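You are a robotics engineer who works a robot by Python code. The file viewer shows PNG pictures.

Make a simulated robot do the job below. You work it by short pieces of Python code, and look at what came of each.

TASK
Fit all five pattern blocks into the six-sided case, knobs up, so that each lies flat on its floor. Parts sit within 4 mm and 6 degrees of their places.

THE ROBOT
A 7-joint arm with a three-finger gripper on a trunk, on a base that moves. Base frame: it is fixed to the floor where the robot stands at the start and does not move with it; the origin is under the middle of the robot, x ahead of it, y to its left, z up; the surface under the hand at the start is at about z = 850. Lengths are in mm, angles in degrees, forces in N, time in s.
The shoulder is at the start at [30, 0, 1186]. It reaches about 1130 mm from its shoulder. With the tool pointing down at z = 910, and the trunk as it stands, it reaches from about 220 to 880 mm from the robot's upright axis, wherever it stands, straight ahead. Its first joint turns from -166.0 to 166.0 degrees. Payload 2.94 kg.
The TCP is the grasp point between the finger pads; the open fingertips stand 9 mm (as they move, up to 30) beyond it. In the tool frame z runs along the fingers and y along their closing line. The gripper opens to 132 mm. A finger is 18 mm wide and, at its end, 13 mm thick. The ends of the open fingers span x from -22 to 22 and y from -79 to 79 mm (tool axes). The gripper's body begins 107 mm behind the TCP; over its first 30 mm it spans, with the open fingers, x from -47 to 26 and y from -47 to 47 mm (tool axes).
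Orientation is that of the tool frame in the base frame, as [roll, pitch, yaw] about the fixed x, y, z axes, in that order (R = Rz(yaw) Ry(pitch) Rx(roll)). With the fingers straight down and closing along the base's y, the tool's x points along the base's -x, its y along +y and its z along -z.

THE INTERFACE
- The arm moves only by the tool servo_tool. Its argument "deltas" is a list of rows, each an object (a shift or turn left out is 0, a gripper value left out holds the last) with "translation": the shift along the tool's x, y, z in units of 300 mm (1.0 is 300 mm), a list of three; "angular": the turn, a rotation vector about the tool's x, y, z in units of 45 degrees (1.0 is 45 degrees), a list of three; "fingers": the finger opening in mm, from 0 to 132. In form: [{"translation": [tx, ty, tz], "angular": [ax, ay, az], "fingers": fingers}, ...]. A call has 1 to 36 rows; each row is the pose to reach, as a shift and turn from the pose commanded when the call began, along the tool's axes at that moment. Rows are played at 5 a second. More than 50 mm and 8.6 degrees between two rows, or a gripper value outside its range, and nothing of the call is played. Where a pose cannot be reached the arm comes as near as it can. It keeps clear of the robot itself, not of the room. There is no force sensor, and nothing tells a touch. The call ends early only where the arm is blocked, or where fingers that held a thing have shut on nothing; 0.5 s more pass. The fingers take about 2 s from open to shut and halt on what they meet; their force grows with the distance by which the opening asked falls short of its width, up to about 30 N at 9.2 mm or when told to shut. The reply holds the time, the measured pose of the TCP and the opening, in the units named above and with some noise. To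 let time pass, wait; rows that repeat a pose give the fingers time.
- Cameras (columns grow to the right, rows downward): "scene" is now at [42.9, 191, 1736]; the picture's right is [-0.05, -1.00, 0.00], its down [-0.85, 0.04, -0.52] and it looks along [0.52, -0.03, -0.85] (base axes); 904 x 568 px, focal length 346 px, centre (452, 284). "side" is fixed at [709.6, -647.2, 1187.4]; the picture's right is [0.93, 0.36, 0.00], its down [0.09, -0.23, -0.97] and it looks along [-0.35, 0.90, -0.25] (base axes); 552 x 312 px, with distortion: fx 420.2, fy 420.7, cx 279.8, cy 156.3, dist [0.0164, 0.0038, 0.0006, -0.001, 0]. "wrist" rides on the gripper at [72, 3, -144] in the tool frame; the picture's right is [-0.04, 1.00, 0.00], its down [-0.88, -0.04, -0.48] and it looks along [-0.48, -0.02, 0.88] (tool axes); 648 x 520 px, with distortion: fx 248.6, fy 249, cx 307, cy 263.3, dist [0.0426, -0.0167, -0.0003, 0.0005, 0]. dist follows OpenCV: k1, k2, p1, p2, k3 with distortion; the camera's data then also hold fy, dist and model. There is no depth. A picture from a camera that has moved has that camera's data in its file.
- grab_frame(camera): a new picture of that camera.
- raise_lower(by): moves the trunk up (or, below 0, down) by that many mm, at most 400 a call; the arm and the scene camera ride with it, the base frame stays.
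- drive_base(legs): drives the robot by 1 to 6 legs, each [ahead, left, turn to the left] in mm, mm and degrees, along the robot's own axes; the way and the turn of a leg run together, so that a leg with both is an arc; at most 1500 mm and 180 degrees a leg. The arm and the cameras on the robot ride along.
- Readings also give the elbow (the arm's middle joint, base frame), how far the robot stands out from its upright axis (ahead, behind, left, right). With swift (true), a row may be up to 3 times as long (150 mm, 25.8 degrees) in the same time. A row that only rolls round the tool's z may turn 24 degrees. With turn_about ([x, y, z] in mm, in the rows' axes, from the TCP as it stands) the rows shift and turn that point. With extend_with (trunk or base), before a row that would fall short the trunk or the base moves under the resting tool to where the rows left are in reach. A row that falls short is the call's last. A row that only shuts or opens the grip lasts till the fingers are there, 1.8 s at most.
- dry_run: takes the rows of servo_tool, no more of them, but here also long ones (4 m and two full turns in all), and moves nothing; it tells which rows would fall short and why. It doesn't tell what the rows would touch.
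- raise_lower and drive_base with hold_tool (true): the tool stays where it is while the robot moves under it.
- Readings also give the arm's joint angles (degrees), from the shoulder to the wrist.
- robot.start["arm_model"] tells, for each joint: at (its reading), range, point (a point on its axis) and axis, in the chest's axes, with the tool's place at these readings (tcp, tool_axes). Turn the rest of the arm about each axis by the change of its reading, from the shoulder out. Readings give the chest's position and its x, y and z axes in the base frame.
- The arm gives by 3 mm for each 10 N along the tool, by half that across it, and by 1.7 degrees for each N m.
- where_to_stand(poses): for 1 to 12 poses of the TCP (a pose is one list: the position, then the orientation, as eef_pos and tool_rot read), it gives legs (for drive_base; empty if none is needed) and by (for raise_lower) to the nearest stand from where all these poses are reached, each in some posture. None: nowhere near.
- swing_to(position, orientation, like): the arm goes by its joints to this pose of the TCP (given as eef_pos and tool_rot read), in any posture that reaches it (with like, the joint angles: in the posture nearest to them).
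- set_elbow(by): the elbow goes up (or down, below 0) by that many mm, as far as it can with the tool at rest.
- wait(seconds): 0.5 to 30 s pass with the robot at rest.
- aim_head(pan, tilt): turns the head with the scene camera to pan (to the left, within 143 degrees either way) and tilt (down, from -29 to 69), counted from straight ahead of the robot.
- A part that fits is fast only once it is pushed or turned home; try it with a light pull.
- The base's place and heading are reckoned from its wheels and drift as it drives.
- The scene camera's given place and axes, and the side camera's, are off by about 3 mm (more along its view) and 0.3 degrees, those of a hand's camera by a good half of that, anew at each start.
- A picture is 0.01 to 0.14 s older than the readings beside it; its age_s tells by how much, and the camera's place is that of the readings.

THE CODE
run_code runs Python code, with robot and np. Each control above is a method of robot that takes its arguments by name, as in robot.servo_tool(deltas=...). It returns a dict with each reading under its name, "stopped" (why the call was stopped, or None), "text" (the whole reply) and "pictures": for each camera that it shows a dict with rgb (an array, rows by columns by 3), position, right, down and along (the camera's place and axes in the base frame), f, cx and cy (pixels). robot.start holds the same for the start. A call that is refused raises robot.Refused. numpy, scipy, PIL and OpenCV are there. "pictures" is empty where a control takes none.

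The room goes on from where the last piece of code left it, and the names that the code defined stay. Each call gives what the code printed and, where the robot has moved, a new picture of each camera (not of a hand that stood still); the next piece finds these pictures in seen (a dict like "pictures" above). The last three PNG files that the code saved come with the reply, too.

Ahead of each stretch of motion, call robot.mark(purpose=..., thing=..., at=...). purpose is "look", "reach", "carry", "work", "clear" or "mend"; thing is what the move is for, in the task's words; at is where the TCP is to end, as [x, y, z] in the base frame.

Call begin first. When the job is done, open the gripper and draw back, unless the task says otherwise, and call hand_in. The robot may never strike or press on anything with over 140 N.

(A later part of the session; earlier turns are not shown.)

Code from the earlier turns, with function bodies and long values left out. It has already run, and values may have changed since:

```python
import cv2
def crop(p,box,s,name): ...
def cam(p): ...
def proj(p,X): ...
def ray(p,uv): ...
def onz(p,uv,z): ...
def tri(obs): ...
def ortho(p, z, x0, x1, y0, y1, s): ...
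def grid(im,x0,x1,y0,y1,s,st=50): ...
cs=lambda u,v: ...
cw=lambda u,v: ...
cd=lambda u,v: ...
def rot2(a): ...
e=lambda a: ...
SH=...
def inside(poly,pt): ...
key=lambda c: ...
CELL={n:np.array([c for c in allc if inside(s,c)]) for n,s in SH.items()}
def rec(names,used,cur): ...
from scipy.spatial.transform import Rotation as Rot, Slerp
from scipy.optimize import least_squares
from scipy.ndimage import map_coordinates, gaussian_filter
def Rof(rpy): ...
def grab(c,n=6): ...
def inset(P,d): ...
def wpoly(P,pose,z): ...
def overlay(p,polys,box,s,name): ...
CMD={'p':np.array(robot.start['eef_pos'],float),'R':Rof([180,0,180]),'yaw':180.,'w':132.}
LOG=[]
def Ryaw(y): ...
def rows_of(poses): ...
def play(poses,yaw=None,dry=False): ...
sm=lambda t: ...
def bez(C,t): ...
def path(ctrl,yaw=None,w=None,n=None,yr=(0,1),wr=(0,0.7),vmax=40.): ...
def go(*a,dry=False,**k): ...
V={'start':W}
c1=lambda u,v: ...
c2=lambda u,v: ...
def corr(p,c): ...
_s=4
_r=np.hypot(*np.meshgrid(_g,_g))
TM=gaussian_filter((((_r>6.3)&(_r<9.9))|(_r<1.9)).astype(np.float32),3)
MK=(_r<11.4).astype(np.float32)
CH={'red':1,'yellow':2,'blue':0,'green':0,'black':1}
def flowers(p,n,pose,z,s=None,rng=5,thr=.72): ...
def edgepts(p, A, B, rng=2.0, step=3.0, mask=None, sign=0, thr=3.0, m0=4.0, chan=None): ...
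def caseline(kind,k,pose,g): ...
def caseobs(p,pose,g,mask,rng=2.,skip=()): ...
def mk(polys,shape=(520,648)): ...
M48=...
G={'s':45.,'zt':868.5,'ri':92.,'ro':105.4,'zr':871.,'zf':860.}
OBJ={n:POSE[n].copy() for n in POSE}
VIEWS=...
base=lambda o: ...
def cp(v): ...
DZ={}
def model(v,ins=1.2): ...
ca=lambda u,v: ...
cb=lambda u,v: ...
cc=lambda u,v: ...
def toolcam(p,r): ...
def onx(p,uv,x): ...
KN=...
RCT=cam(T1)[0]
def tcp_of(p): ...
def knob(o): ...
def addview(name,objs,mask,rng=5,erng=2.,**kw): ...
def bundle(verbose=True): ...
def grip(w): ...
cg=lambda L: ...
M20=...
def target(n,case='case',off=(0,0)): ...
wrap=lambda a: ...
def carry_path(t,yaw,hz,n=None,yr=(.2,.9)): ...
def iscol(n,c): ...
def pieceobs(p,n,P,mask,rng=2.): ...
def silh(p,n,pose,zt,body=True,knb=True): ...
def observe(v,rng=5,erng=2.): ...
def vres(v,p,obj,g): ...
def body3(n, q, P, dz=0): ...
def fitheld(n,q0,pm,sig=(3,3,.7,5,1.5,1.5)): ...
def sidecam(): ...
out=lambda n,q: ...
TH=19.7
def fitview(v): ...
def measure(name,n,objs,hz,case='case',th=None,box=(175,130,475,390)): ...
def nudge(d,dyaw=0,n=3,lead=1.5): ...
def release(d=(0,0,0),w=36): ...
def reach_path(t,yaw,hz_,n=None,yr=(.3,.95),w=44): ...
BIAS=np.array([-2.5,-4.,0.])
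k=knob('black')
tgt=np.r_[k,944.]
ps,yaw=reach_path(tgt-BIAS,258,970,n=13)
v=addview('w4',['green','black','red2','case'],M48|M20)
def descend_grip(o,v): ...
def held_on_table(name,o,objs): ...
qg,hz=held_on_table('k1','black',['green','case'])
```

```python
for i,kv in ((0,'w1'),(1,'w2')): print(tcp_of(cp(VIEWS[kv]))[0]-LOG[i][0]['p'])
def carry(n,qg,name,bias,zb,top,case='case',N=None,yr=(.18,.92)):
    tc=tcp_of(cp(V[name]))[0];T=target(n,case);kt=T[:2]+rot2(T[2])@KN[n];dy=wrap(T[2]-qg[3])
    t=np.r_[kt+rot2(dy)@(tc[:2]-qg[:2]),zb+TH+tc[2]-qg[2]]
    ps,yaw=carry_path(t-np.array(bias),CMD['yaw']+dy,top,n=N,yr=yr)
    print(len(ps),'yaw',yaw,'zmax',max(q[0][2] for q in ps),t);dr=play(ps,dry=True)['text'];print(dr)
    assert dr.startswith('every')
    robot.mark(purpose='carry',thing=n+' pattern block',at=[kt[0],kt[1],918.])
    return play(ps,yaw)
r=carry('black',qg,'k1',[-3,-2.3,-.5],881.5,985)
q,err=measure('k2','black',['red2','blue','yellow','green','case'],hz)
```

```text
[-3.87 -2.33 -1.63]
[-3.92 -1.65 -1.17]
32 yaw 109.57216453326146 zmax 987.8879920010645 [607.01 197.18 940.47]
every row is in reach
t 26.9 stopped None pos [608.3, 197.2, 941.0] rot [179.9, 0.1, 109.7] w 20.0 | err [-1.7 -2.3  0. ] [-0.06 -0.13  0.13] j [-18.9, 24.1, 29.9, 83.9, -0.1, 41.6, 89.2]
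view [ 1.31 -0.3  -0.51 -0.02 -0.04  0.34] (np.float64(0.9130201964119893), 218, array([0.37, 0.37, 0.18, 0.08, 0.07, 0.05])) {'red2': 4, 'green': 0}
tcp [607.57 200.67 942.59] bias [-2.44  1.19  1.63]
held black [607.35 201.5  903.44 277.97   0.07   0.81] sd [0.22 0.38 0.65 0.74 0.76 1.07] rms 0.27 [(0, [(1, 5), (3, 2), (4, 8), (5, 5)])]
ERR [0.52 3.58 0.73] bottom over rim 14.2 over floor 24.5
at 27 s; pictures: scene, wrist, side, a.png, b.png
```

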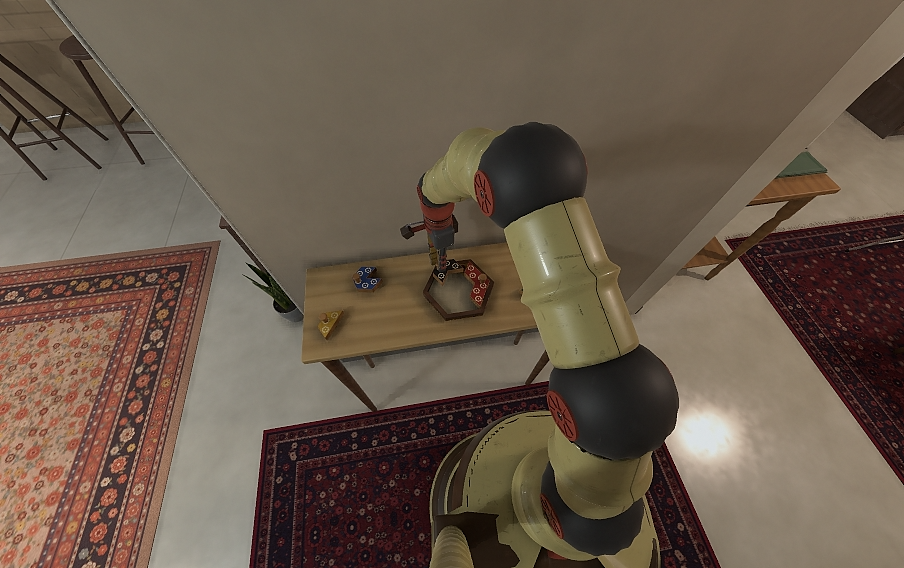

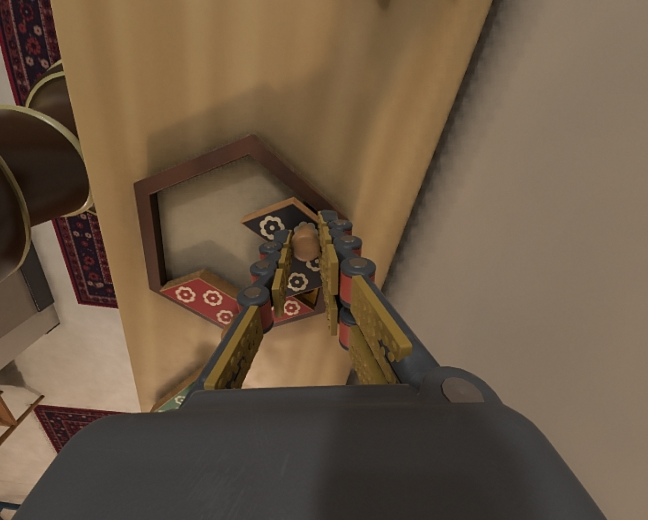

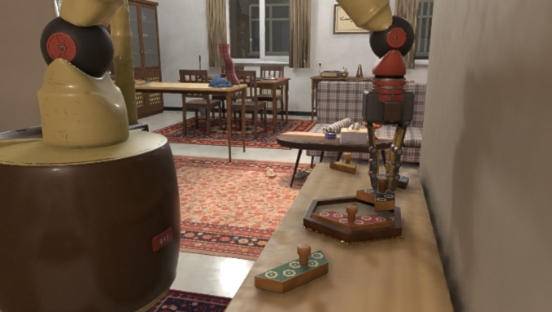

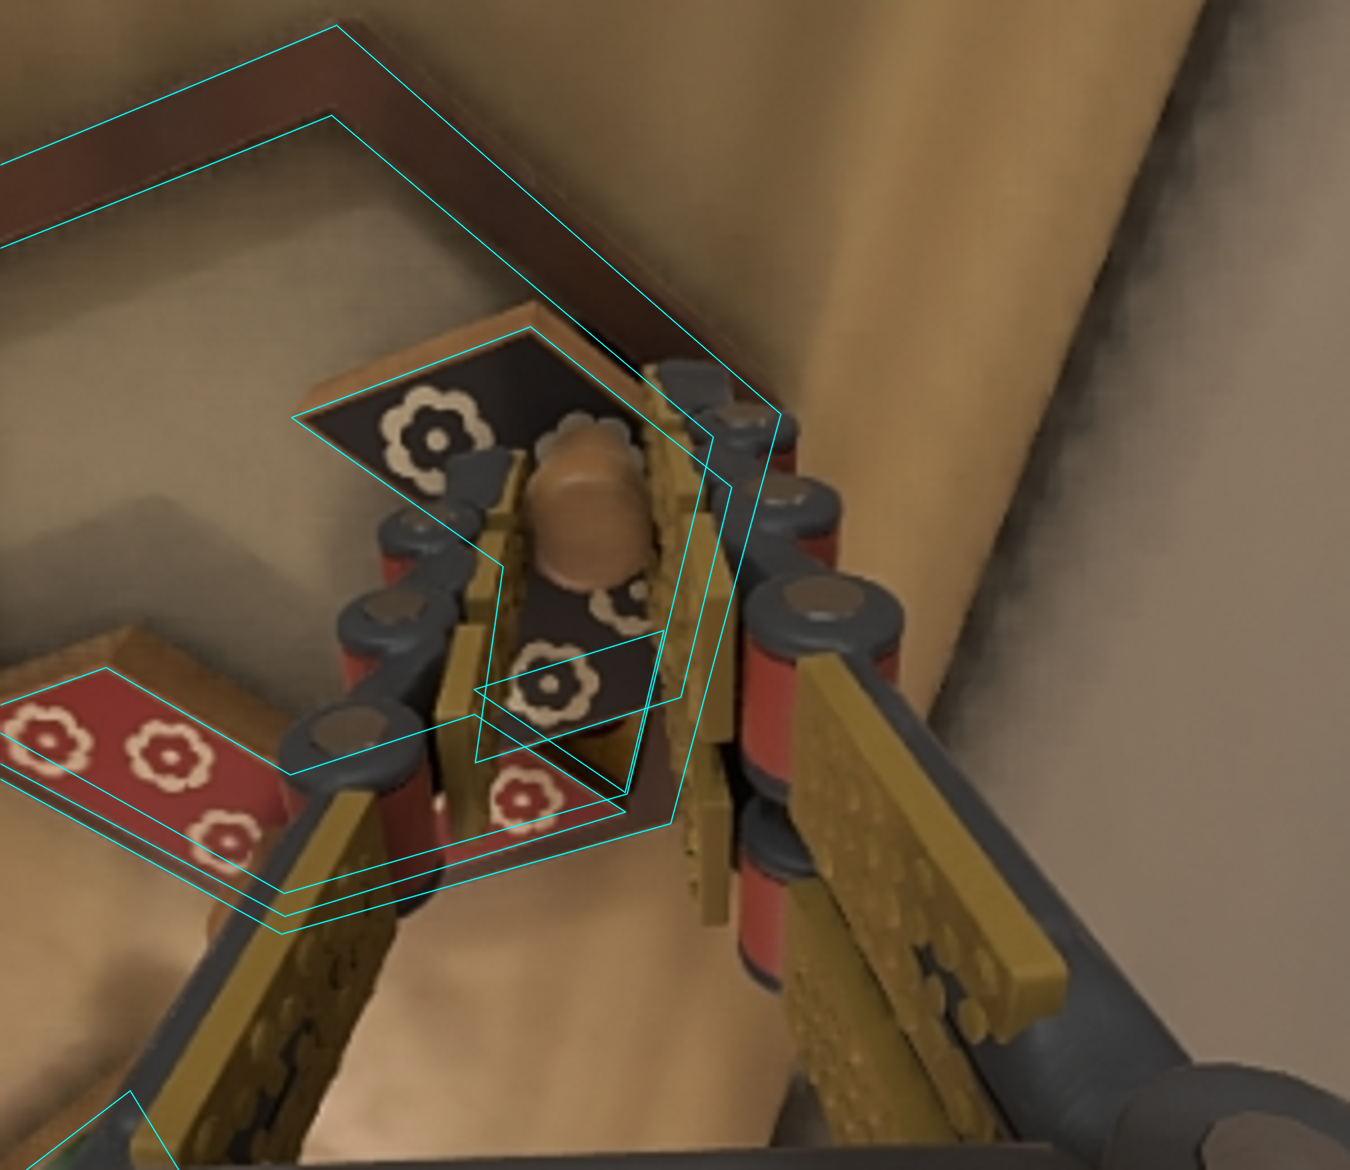

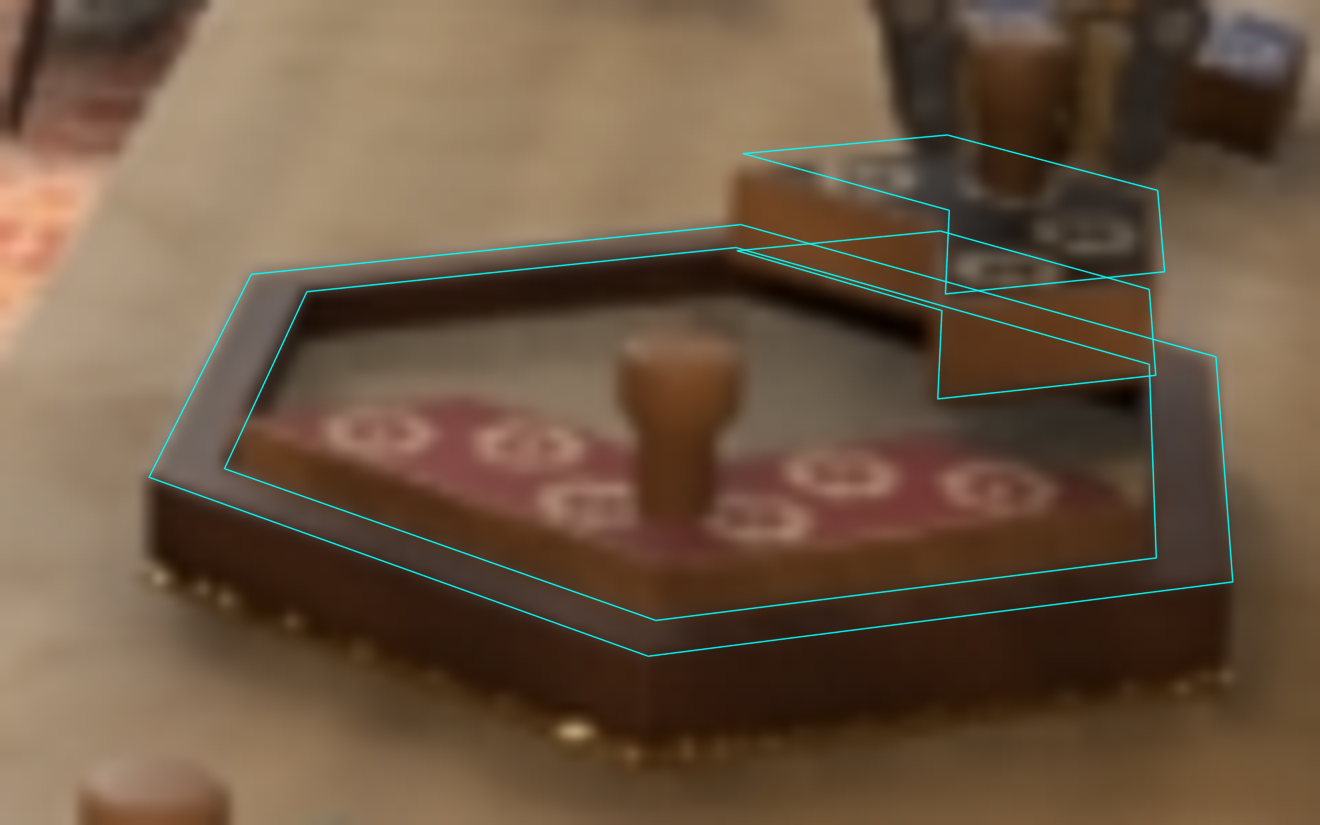

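```python
G['dz']=DZ['red2']
def vres(v,p,obj,g):
    Xs=[];U=[];Xe=[];Ue=[];Ne=[]
    Z=lambda o:g['zt']+(g['dz'] if o in DZ else 0)
    for o,F in v['fl'].items():
        if F: Xs.append(wpoly(CELL[base(o)][[f[0] for f in F]]*g['s'],obj[o],Z(o)));U.append([f[1] for f in F])
    for kind,k,t,uv,nn in v['ce']:
        A,B=caseline(kind,k,obj[v['co']],g);Xe.append(A+t[:,None]*(B-A));Ue.append(uv);Ne.append(nn)
    for o,E in v.get('pe',{}).items():
        if not E: continue
        P=wpoly(inset(SH[base(o)]*g['s'],g['ci']),obj[o],Z(o))
        for k,t,uv,nn in E: Xe.append(P[k]+t[:,None]*(P[(k+1)%len(P)]-P[k]));Ue.append(uv);Ne.append(nn)
    R=[np.zeros(0)]
    if Xs: R.append(((proj(p,np.concatenate(Xs))-np.concatenate(U))/.15).ravel())
    if Xe: R.append(((proj(p,np.concatenate(Xe))-np.concatenate(Ue))*np.concatenate(Ne)).sum(1)/.5)
    return np.concatenate(R)
def rebundle(names,verbose=True):
    for it in range(2):
        bundle(False)
        for o in DZ: DZ[o]=G['dz']
        for k in names: observe(VIEWS[k],3,1.5)
    bundle(verbose)
    for o in DZ: DZ[o]=G['dz']
for k in('r2','r3','k1','k2'): VIEWS[k]=V[k]
V['k1']['objs'].append('red2');observe(V['k1'],3,1.5)
rebundle(['r2','r3','k1','k2','w4'])
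print('red err',knob('red2')-(target('red')[:2]+rot2(target('red')[2])@KN['red']),OBJ['red2'][2]-target('red')[2])
print([l[1]['t'] for l in LOG])
pairs={'w1':0,'w2':1,'w3':3,'r2':4,'w4':8,'k1':9,'k2':10}
def fitcamt():
    A=[];b=[]
    for k,i in pairs.items():
        R,C,_,_=cam(cp(VIEWS[k]));Rt=R.T@RCT
        A.append(np.c_[np.eye(2),LOG[i][0]['R'][:2,:2]]);b.append((C-Rt@np.array([0,0,-144])-LOG[i][0]['p'])[:2])
        print(k,np.degrees(Rot.from_matrix(LOG[i][0]['R'].T@Rt).as_rotvec()),(tcp_of(cp(VIEWS[k]))[0]-LOG[i][0]['p']))
    x=np.linalg.lstsq(np.concatenate(A),np.concatenate(b),rcond=None)[0];print(x,(np.concatenate(b)-np.concatenate(A)@x).reshape(-1,2).T);return x
fitcamt()
def remeasure(name,n,hz,case='case',box=(175,130,475,390)):
    v=V[name];T=target(n,case);kt=T[:2]+rot2(T[2])@KN[n]
    p=cp(v);tc,Rt=tcp_of(p)
    q=fitheld(n,np.r_[tc[:2],tc[2]-hz,T[2],0,0],[(p,M20)],sig=(4,4,.5,5,.7,.7))
    err=np.r_[q[:2]-kt,wrap(q[3]-T[2])];print('ERR',err,'bottom over rim',round(q[2]-TH-G['zr'],1),'top over seated',round(q[2]-G['zt']-G['dz'],1))
    ol=[body3(n,q,inset(SH[n]*46,1.0),dz) for dz in(0,-TH)]
    overlay(p,model(v,1.)+ol[:1],box,4.5,'a.png');overlay(sidecam(),model(dict(objs=[case]))[:2]+ol,(290,175,410,250),11,'b.png')
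    return q,err
hz=tcp_of(cp(V['k1']))[0][2]-G['zt']
q,err=remeasure('k2','black',hz,box=(120,120,420,380))
```

```text
{'s': 45.96, 'zt': 869.29, 'ri': 92.71, 'ro': 106.84, 'zr': 869.42, 'zf': 858.67, 'ci': 1.76, 'dz': 9.62}
{'green': [542.82, -109.76, -120.06], 'yellow': [455.61, 492.27, -24.08], 'black': [668.6, -38.19, 65.28], 'blue': [602.67, 416.73, -34.45], 'red': [501.99, 341.95, 186.81], 'red1': [527.63, 408.02, 190.15], 'case': [559.76, 145.6, -22.82], 'red2': [566.42, 100.16, 277.66]}
[ 0.69 -1.53 -1.1   0.01 -0.19 -0.15]
k1 [ 0.49  0.43  0.07 -0.1   0.04 -0.11] {'green': 4, 'red2': 2} 220 rms 0.7
k2 [ 0.16 -0.23 -0.09  0.07 -0.1   0.11] {'red2': 4, 'green': 0} 209 rms 0.85
red err [1.11 0.19] 0.4812242278748613
[2.9, 5.2, 6.6, 11.5, 12.5, 13.6, 14.1, 15.1, 18.0, 20.2, 26.9]
w1 [ 0.08 -0.17  0.17] [-4.22 -2.16 -1.73]
w2 [ 0.11 -0.34  0.17] [-4.22 -1.46 -1.29]
w3 [-0.04  0.17 -0.17] [-2.96 -4.96  1.34]
r2 [-0.1   0.25 -0.01] [-2.58 -4.45  0.43]
w4 [-0.17  0.15 -0.01] [-3.06 -4.43 -0.48]
k1 [0.21 0.09 0.08] [-2.32 -4.09  0.15]
k2 [ 0.08 -0.27 -0.17] [-3.16  0.97  1.39]
[-2.07 -1.97 74.53  3.33] [[ 0.38  0.4  -0.1   0.08 -0.51  0.12 -0.38]
 [-0.58  0.24 -0.59 -0.02  0.03  0.4   0.51]]
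held black [606.71 201.11 902.78 278.    -0.06   0.26] sd [0.21 0.35 0.47 0.61 0.48 0.63] rms 0.31 [(0, [(1, 5), (3, 2), (4, 8), (5, 5)])]
ERR [0.03 3.27 0.82] bottom over rim 13.7 top over seated 23.9
at 27 s; pictures: a.png, b.png
```

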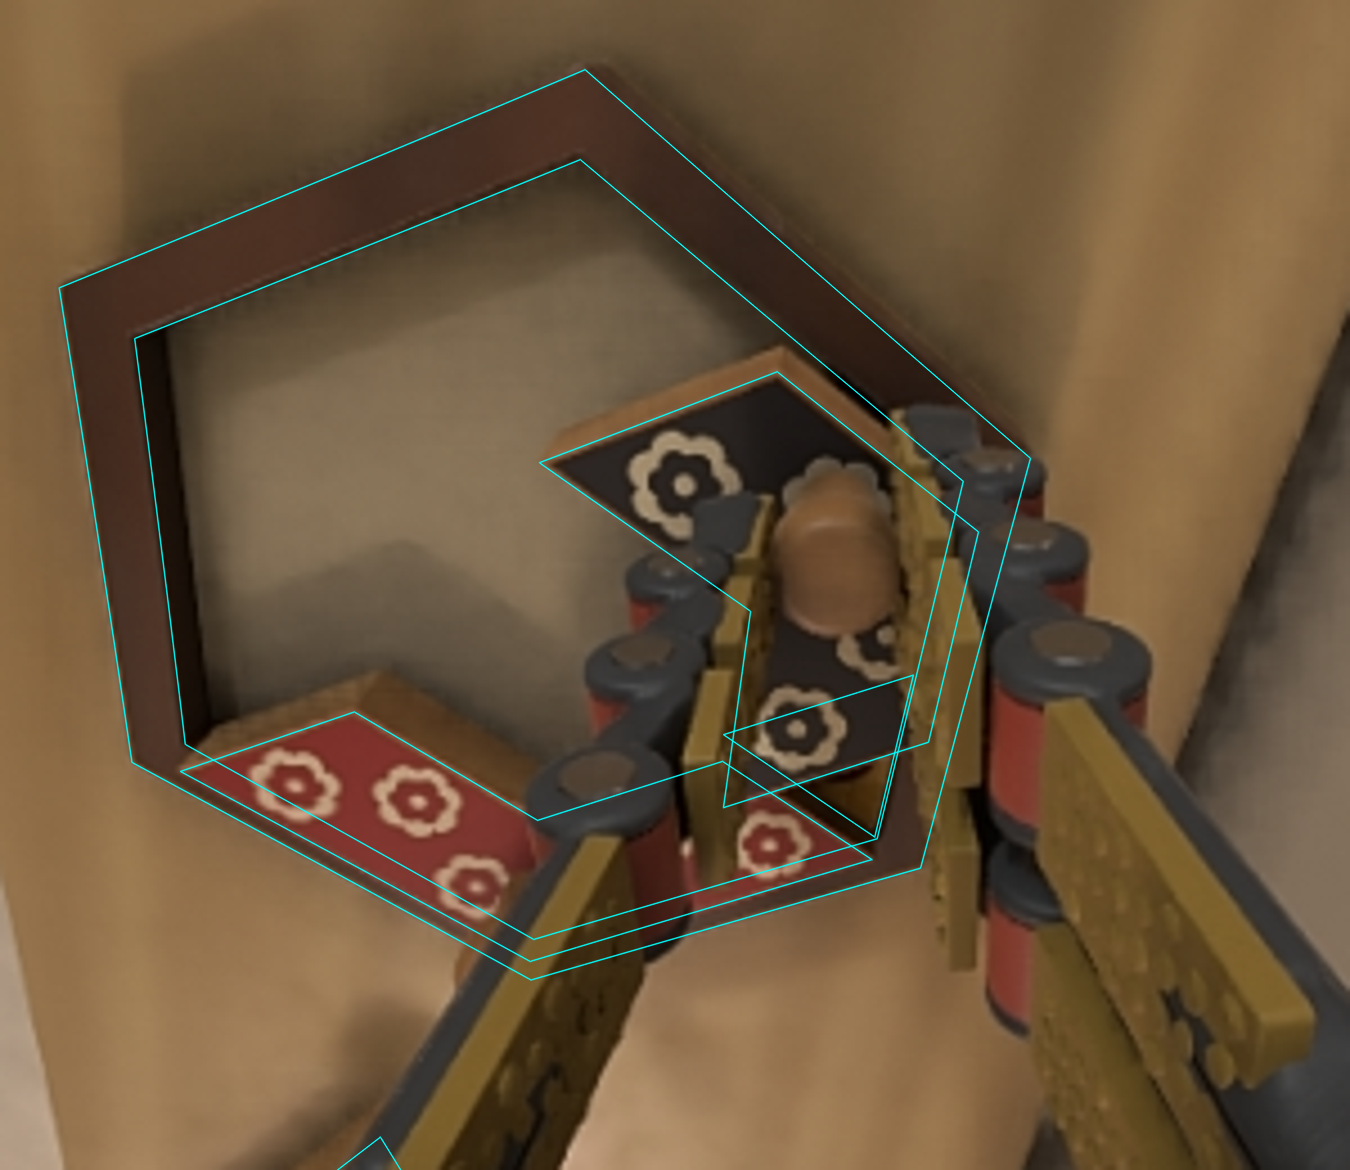

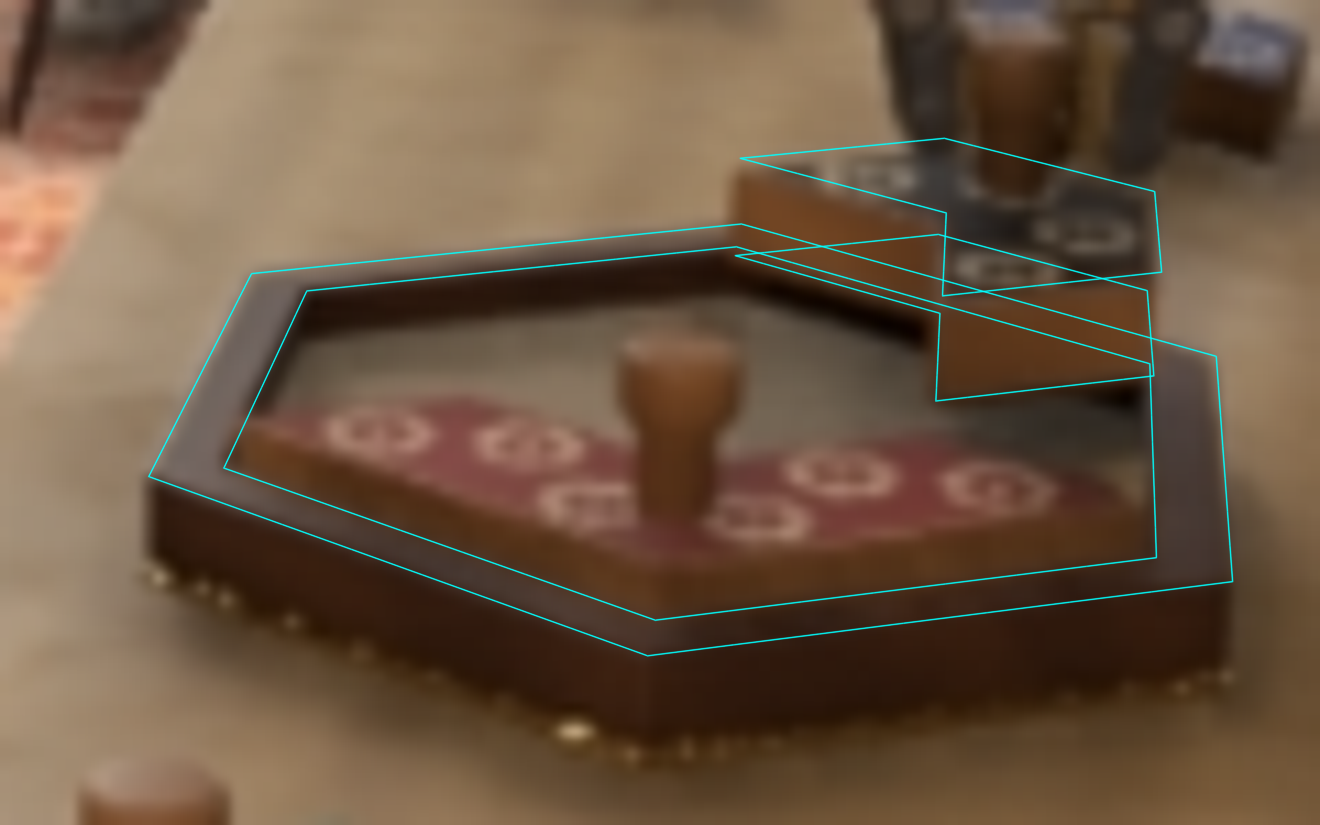

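```python
def report(v):
    p=cp(v);o=[]
    for kind,k,t,uv,nn in v['ce']:
        A,B=caseline(kind,k,OBJ[v['co']],G);r=-((proj(p,A+t[:,None]*(B-A))-uv)*nn).sum(1)
        o.append('%s%d n%d %.2f±%.2f'%(kind,k,len(r),np.median(r),r.std()))
    for ob,F in v['fl'].items():
        for i,uv,sc in F: o.append('%s%d %s'%(ob,i,uv-proj(p,wpoly(CELL[base(ob)][[i]]*G['s'],OBJ[ob],G['zt']+DZ.get(ob,0)))[0]))
    print(' | '.join(o))
for k in VIEWS: print(k);report(VIEWS[k])
```

```text
w0
ib0 n11 -0.01±0.09 | ot0 n33 -0.01±0.10 | ib1 n29 -0.40±0.10 | ot1 n33 -0.06±0.12 | it2 n29 0.07±0.17 | it3 n24 0.01±0.11 | ib4 n12 -0.54±0.12 | ib5 n28 0.18±0.10 | ot5 n33 -0.06±0.04 | red0 [-0.07 -0.07] | red1 [-0.05 -0.09] | red2 [-0.03 -0.04] | red3 [-0.06 -0.06] | green3 [0.06 0.01] | green4 [ 0.06 -0.05] | yellow0 [0.09 0.14] | blue1 [-0.02  0.01] | blue3 [-0.05  0.04] | blue4 [-0.09  0.12] | black3 [0.08 0.01]
w1
ot0 n8 -0.25±0.05 | it1 n7 0.37±0.12 | it2 n13 0.14±0.13 | it3 n17 -0.47±0.30 | it4 n29 0.59±0.17 | ib4 n29 -0.06±0.09 | ot4 n33 -0.26±0.09 | it5 n26 -0.41±0.14 | ib5 n26 0.46±0.19 | ot5 n29 0.03±0.07 | red12 [ 0.04 -0.03] | red13 [-0.02  0.01] | green0 [ 0.16 -0.05] | yellow0 [0.02 0.15] | yellow2 [ 0.01 -0.1 ] | black2 [ 0.01 -0.05] | black3 [0.04 0.  ]
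s0
ot0 n27 0.01±0.10 | ib1 n4 -0.45±0.17 | ot1 n9 -0.09±0.04 | it2 n9 -0.03±0.13 | it3 n24 0.06±0.11 | it4 n28 0.02±0.24 | ib5 n29 0.05±0.08 | ot5 n33 -0.03±0.05 | green0 [-0.1   0.01] | green3 [ 0.02 -0.09] | green4 [-0.03 -0.01] | yellow0 [-0.1  -0.04] | yellow2 [-0.02 -0.08]
d0
ib0 n5 -0.27±0.00 | ot0 n20 -0.13±0.13 | it1 n29 -0.05±0.12 | ib1 n29 0.08±0.06 | ot1 n5 -0.22±0.08 | it2 n29 0.15±0.27 | ib2 n29 0.20±0.09 | ot2 n5 -1.29±0.58 | ib3 n24 0.08±0.11 | ot3 n33 -0.27±0.12 | it4 n26 0.12±0.05 | it5 n19 0.05±0.11 | green0 [-0.08 -0.11] | green3 [-0.07 -0.03] | green4 [-0.2   0.07] | black1 [ 0.24 -0.08] | black3 [ 0.12 -0.02]
w2
it0 n11 -0.08±0.07 | ib0 n10 0.12±0.07 | ot0 n30 -0.03±0.10 | it1 n26 0.21±0.07 | it2 n23 0.09±0.17 | ot3 n7 0.26±0.09 | ib4 n3 0.14±0.07 | it5 n28 -0.54±0.09 | ib5 n26 0.61±0.28 | ot5 n29 0.18±0.07 | red11 [-0.02 -0.02] | red15 [-0.16  0.13] | yellow0 [-0.01  0.25] | yellow2 [ 0.05 -0.06] | blue1 [-0.11 -0.04] | blue3 [-0.06 -0.04] | blue4 [-0.1   0.02]
w3
it0 n6 -0.06±0.05 | ib0 n4 -0.05±0.05 | ot0 n9 -0.04±0.07 | it1 n16 0.06±0.25 | ib1 n15 0.03±0.14 | ot1 n21 -0.10±0.14 | it2 n9 0.67±0.08 | ib2 n9 -0.13±0.06 | ot2 n12 -0.38±0.12 | ib3 n21 -0.46±0.11 | ot3 n33 0.29±0.12 | it4 n13 -0.30±0.23 | black2 [-0.04 -0.05] | black3 [-0.07 -0.02]
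w4
ot0 n20 0.03±0.11 | it2 n3 0.55±0.04 | ib2 n5 -0.04±0.07 | ot2 n6 -0.30±0.09 | it3 n23 0.56±0.07 | ib3 n18 -0.34±0.11 | ot3 n29 -0.10±0.23 | green0 [-0.07  0.04] | green1 [-0.    0.04] | green3 [-0.01  0.02] | green4 [-0.01  0.07] | black1 [0.   0.03] | black3 [-0.07 -0.02] | red23 [ 0.08 -0.15]
r2
it0 n6 0.02±0.07 | ib0 n4 -0.11±0.06 | ot0 n10 -0.04±0.04 | it1 n17 0.14±0.20 | ib1 n15 0.03±0.20 | ot1 n22 -0.07±0.09 | it2 n9 0.76±0.07 | ib2 n10 -0.10±0.03 | ot2 n12 -0.31±0.08 | ib3 n22 -0.56±0.08 | ot3 n33 0.25±0.13 | it4 n5 0.24±0.14 | black2 [-0.02  0.05] | black3 [-0.07  0.04]
r3
it0 n8 0.05±0.04 | ib0 n6 -0.03±0.08 | ot0 n12 -0.09±0.02 | it1 n18 0.21±0.23 | ib1 n17 -0.04±0.18 | ot1 n23 -0.06±0.09 | it2 n8 0.72±0.06 | ib2 n9 -0.13±0.03 | ot2 n11 -0.33±0.05 | ib3 n24 -0.56±0.09 | ot3 n33 0.29±0.11 | black2 [-0.01 -0.03] | black3 [-0.06 -0.02]
k1
ot0 n6 0.25±0.05 | ib2 n3 0.03±0.02 | ot2 n4 -0.14±0.07 | it3 n23 0.71±0.15 | ib3 n17 -0.59±0.14 | ot3 n24 -0.10±0.17 | green0 [-0.13 -0.02] | green1 [-0.   -0.03] | green3 [0.   0.02] | green4 [-0.02  0.14] | red22 [ 0.04 -0.13] | red23 [ 0.04 -0.07]
k2
it1 n7 1.08±0.14 | it2 n24 -0.28±0.23 | ot2 n24 -0.00±0.30 | it3 n29 0.55±0.09 | ib3 n29 -0.27±0.16 | ot3 n33 -0.08±0.09 | ot5 n11 -0.27±0.08 | red20 [0.53 0.02] | red22 [-0.12  0.08] | red23 [-0.24  0.11] | red25 [-0.07  0.22]
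at 27 s; pictures: none, as the robot has not moved
```

```python
def whiten(r,sb,s=.3):
    return (r-(1-1/np.sqrt(1+len(r)*sb*sb/s/s))*r.mean())/s
def vres(v,p,obj,g):
    Xs=[];U=[];Xe=[];Ue=[];Ne=[];SB=[]
    Z=lambda o:g['zt']+(g['dz'] if o in DZ else 0)
    for o,F in v['fl'].items():
        if F: Xs.append(wpoly(CELL[base(o)][[f[0] for f in F]]*g['s'],obj[o],Z(o)));U.append([f[1] for f in F])
    for kind,k,t,uv,nn in v['ce']:
        A,B=caseline(kind,k,obj[v['co']],g);Xe.append(A+t[:,None]*(B-A));Ue.append(uv);Ne.append(nn);SB.append(.18 if kind=='ot' else .4)
    for o,E in v.get('pe',{}).items():
        if not E: continue
        P=wpoly(inset(SH[base(o)]*g['s'],g['ci']),obj[o],Z(o))
        for k,t,uv,nn in E: Xe.append(P[k]+t[:,None]*(P[(k+1)%len(P)]-P[k]));Ue.append(uv);Ne.append(nn);SB.append(.2)
    R=[np.zeros(0)]
    if Xs: R.append(((proj(p,np.concatenate(Xs))-np.concatenate(U))/.1).ravel())
    if Xe:
        r=((proj(p,np.concatenate(Xe))-np.concatenate(Ue))*np.concatenate(Ne)).sum(1);i=0
        for X,sb in zip(Xe,SB): R.append(whiten(r[i:i+len(X)],sb));i+=len(X)
    return np.concatenate(R)
for nm,c in(('s1','scene'),('d1','side')):
    v=dict(p=grab(c,10),cam=c,objs=['green','red2']+(['blue','yellow'] if c=='scene' else []),mask=None,c=np.zeros(6));VIEWS[nm]=v;observe(v,4,1.5)
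rebundle(list(VIEWS))
x=fitcamt();CAMT=np.array([x[2],x[3],-144.]);BIAS=np.r_[x[:2],0.3]
def perr(o,case='case'):
    T=target(base(o),case);return np.r_[knob(o)-T[:2]-rot2(T[2])@KN[base(o)],wrap(OBJ[o][2]-T[2])]
print('red',perr('red2'),V['k2']['c'])
hz=tcp_of(cp(V['k1']))[0][2]-G['zt']
q,err=remeasure('k2','black',hz,box=(120,120,420,380))
```

```text
{'s': 45.97, 'zt': 869.89, 'ri': 92.78, 'ro': 106.71, 'zr': 870.17, 'zf': 859.29, 'ci': 1.75, 'dz': 9.82}
{'green': [542.92, -109.48, -120.01], 'yellow': [456.02, 492.72, -24.14], 'black': [668.65, -37.88, 65.26], 'blue': [603.07, 416.89, -34.42], 'red': [502.11, 341.88, 186.72], 'red1': [528.04, 408.21, 190.1], 'case': [559.79, 145.67, -22.8], 'red2': [566.35, 100.12, 277.66]}
[ 0.66 -0.79 -1.56 -0.04 -0.2  -0.15]
s1 [ 0.03  0.18  0.15  0.03 -0.01  0.01] {'green': 0, 'red2': 4, 'blue': 3, 'yellow': 2} 18 rms 0.46
d1 [-0.05 -0.05  0.19  0.01 -0.   -0.04] {'green': 3, 'red2': 0} 6 rms 0.34
w1 [ 0.05 -0.09  0.17] [-3.89 -2.18 -0.74]
w2 [ 0.12 -0.28  0.19] [-3.89 -1.19 -0.46]
w3 [-0.05  0.25 -0.14] [-2.85 -4.46  1.96]
r2 [-0.09  0.26 -0.  ] [-2.53 -4.13  0.97]
w4 [-0.18  0.13 -0.05] [-3.01 -4.13  0.12]
k1 [ 0.22  0.1  -0.  ] [-2.26 -3.66  0.85]
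k2 [ 0.05 -0.21 -0.12] [-3.12  0.74  2.07]
[-2.03 -1.85 74.25  3.36] [[ 0.39  0.42 -0.11  0.04 -0.49  0.2  -0.45]
 [-0.66  0.46 -0.47 -0.09 -0.08  0.41  0.43]]
red [1.   0.08 0.46] [ 0.16 -0.26 -0.11  0.05 -0.09  0.07]
held black [606.76 200.86 903.35 277.93  -0.03   0.27] sd [0.21 0.35 0.46 0.61 0.48 0.63] rms 0.33 [(0, [(1, 5), (3, 2), (4, 8), (5, 5)])]
ERR [0.07 2.92 0.73] bottom over rim 13.5 top over seated 23.6
at 27 s; pictures: a.png, b.png
```

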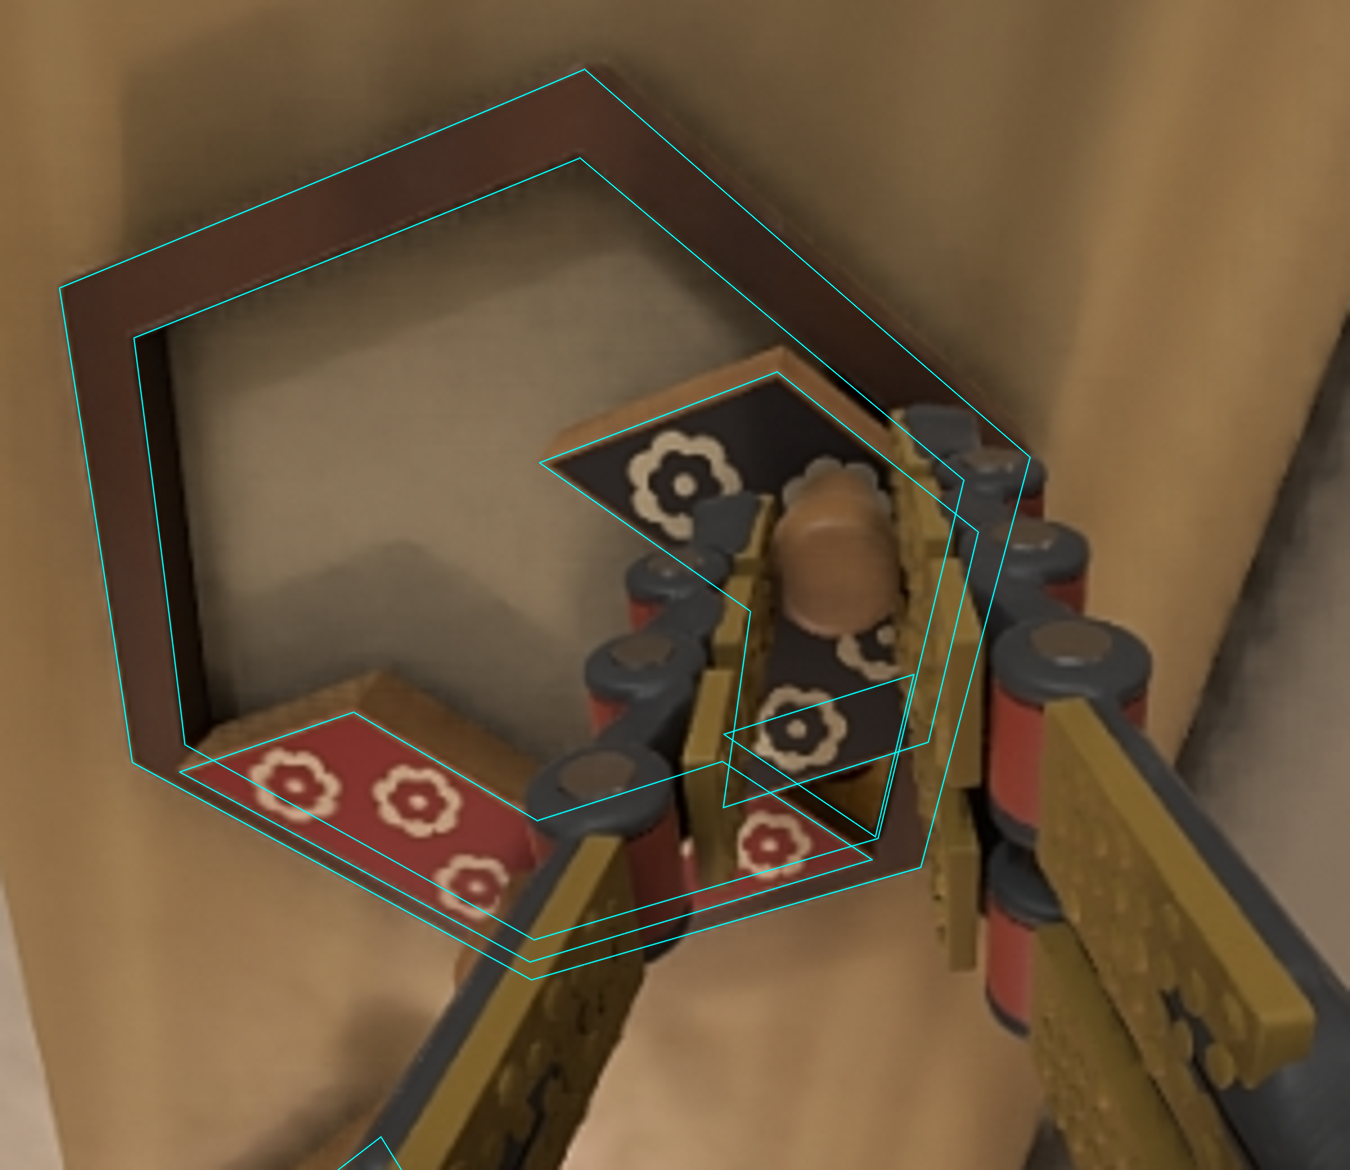

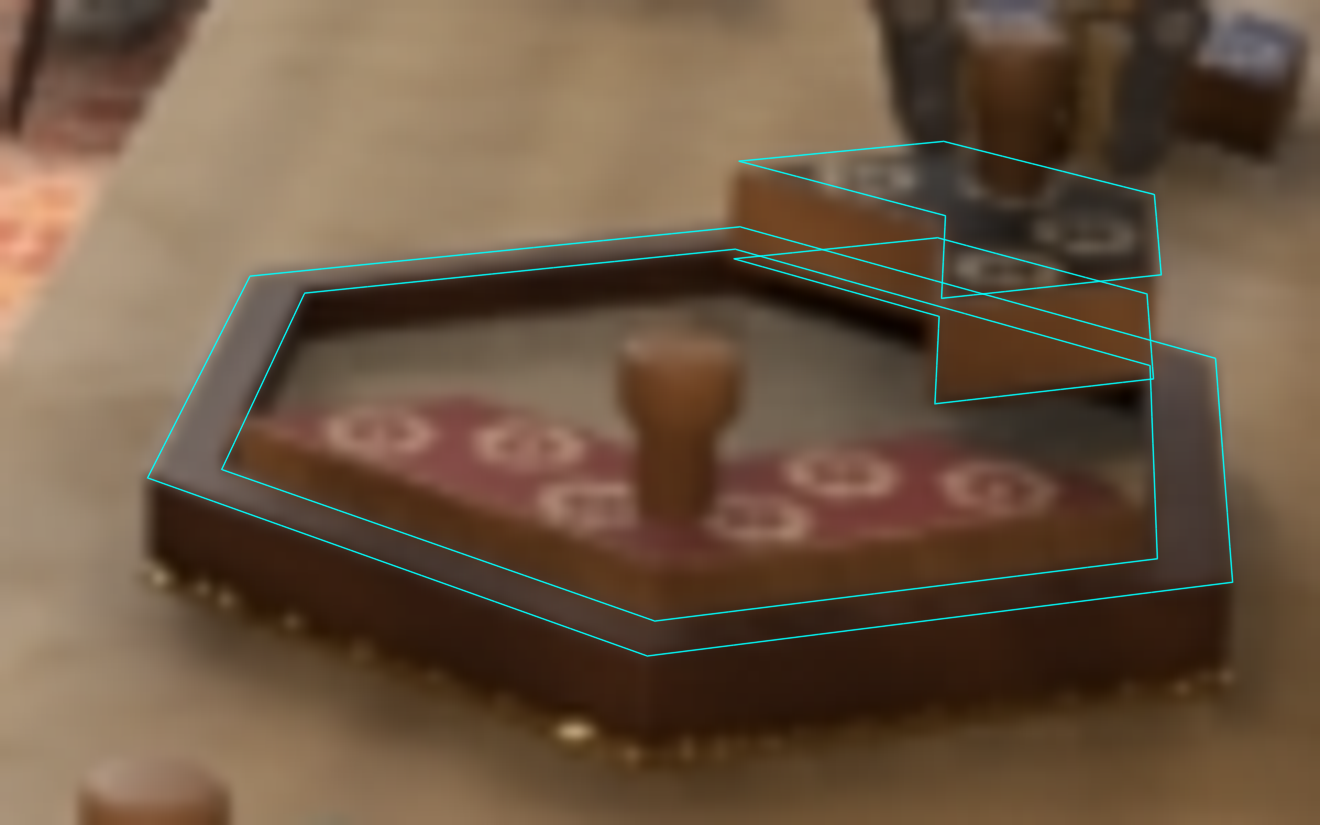

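```python
def flowers2(p,n,Xs,mask,rng=3,thr=.7):
    out=[];pm=dict(p);pm['rgb']=np.repeat((mask*255).astype(np.uint8)[...,None],3,2)
    for i,X in enumerate(Xs):
        z=X[2];m=11.5+rng
        occ=ortho(pm,z,X[0]-11.76,X[0]+11.5,X[1]-11.76,X[1]+11.5,_s)[...,0]>100
        mk_=(MK*(~occ)).astype(np.float32)
        if mk_.sum()<.45*MK.sum(): continue
        o=ortho(p,z,X[0]-m-.26,X[0]+m,X[1]-m-.26,X[1]+m,_s)[...,CH[n]].astype(np.float32)
        M=np.nan_to_num(cv2.matchTemplate(o,TM,cv2.TM_CCOEFF_NORMED,mask=mk_),posinf=0,neginf=0)
        a,b=np.unravel_index(M.argmax(),M.shape)
        if M[a,b]<thr or a in(0,M.shape[0]-1) or b in(0,M.shape[1]-1): continue
        f=lambda l,c,r:.5*(l-r)/(l-2*c+r)
        aa=a+f(*M[a-1:a+2,b]);bb=b+f(*M[a,b-1:b+2])
        if mk_.sum()<.97*MK.sum():   # partly hidden: use the centre dot
            if occ[_r<2.5].any(): continue
            g=gaussian_filter(o,3.5);sub=g[a+46-5:a+46+6,b+46-5:b+46+6];a2,b2=np.unravel_index(sub.argmax(),sub.shape)
            if a2 in(0,10) or b2 in(0,10): continue
            aa=a-5+a2+f(*sub[a2-1:a2+2,b2]);bb=b-5+b2+f(*sub[a2,b2-1:b2+2])
        out.append((i,proj(p,np.array([X[0]+m-(aa+46)/_s,X[1]+m-(bb+46)/_s,z])),float(M[a,b])))
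    return out
M20t=cv2.erode(M20,np.ones((3,3),np.uint8))
def fitheld(n,q0,pm,sig=(4,4,.5,5,.7,.7)):
    q=np.array(q0,float);p=pm[0][0]
    for it in range(3):
        pose=np.r_[q[:2]-rot2(q[3])@KN[n],q[3]]
        m=M20t|cv2.erode(silh(p,n,pose,q[2],body=False),np.ones((5,5),np.uint8))
        F=flowers2(p,n,body3(n,q,CELL[n]*G['s']),m,rng=[5,3,3][it])
        E=pieceobs(p,n,body3(n,q,inset(SH[n]*G['s'],G['ci'])),m|M20,[4,2,1.5][it])
        def f(q):
            R=[(q-q0)/np.array(sig)]
            P=body3(n,q,inset(SH[n]*G['s'],G['ci']));Cc=body3(n,q,CELL[n]*G['s'])
            for i,uv,sc in F: R.append((proj(p,Cc[i])-uv)/.12)
            for k,t,uv,nn in E: R.append(whiten(((proj(p,P[k]+t[:,None]*(P[(k+1)%len(P)]-P[k]))-uv)*nn).sum(1),.2))
            return np.concatenate(R)
        so=least_squares(f,q,loss='soft_l1' if it==0 else 'cauchy',f_scale=2);q=so.x
    print('held',n,q,'sd',np.sqrt(np.diag(np.linalg.inv(so.jac.T@so.jac))),'rms',np.sqrt(np.mean(so.fun**2)).round(2),len(F),[(x[0],len(x[1])) for x in E])
    return q
q,err=remeasure('k2','black',hz)
if abs(err[1]-2.9)<.8 and abs(err[0])<.8 and abs(err[2])<1.3:
    r=nudge([-err[0],-err[1],-10.3],-err[2])
    q,err=measure('k3','black',['red2','case'],hz,box=(120,120,420,380))
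```

```text
held black [606.67 200.59 903.33 277.79  -0.09  -0.05] sd [0.21 0.25 0.46 0.27 0.44 0.64] rms 0.41 1 [(1, 5), (4, 7), (5, 5)]
ERR [-0.03  2.65  0.59] bottom over rim 13.5 top over seated 23.6
t 28.0 stopped None pos [608.6, 194.3, 930.1] rot [-179.9, 0.1, 109.2] w 20.0 | err [-1.4 -2.5 -0.6] [-0.13  0.06  0.22] j [-18.5, 24.9, 30.4, 83.7, -0.1, 40.7, 89.4]
view [-1.18 -0.8  -0.61  0.05  0.02  0.17] (np.float64(0.6396674666978286), 211, array([0.32, 0.34, 0.24, 0.07, 0.07, 0.05])) {'red2': 4}
tcp [608.05 194.34 931.91] bias [-1.99 -2.49  1.25]
held black [606.98 196.68 892.17 277.3   -0.04   0.01] sd [0.21 0.25 0.45 0.27 0.43 0.64] rms 0.37 1 [(1, 5), (4, 9), (5, 5)]
ERR [ 0.29 -1.26  0.1 ] bottom over rim 2.3 over floor 13.2
at 28 s; pictures: scene, wrist, side, a.png, b.png
```

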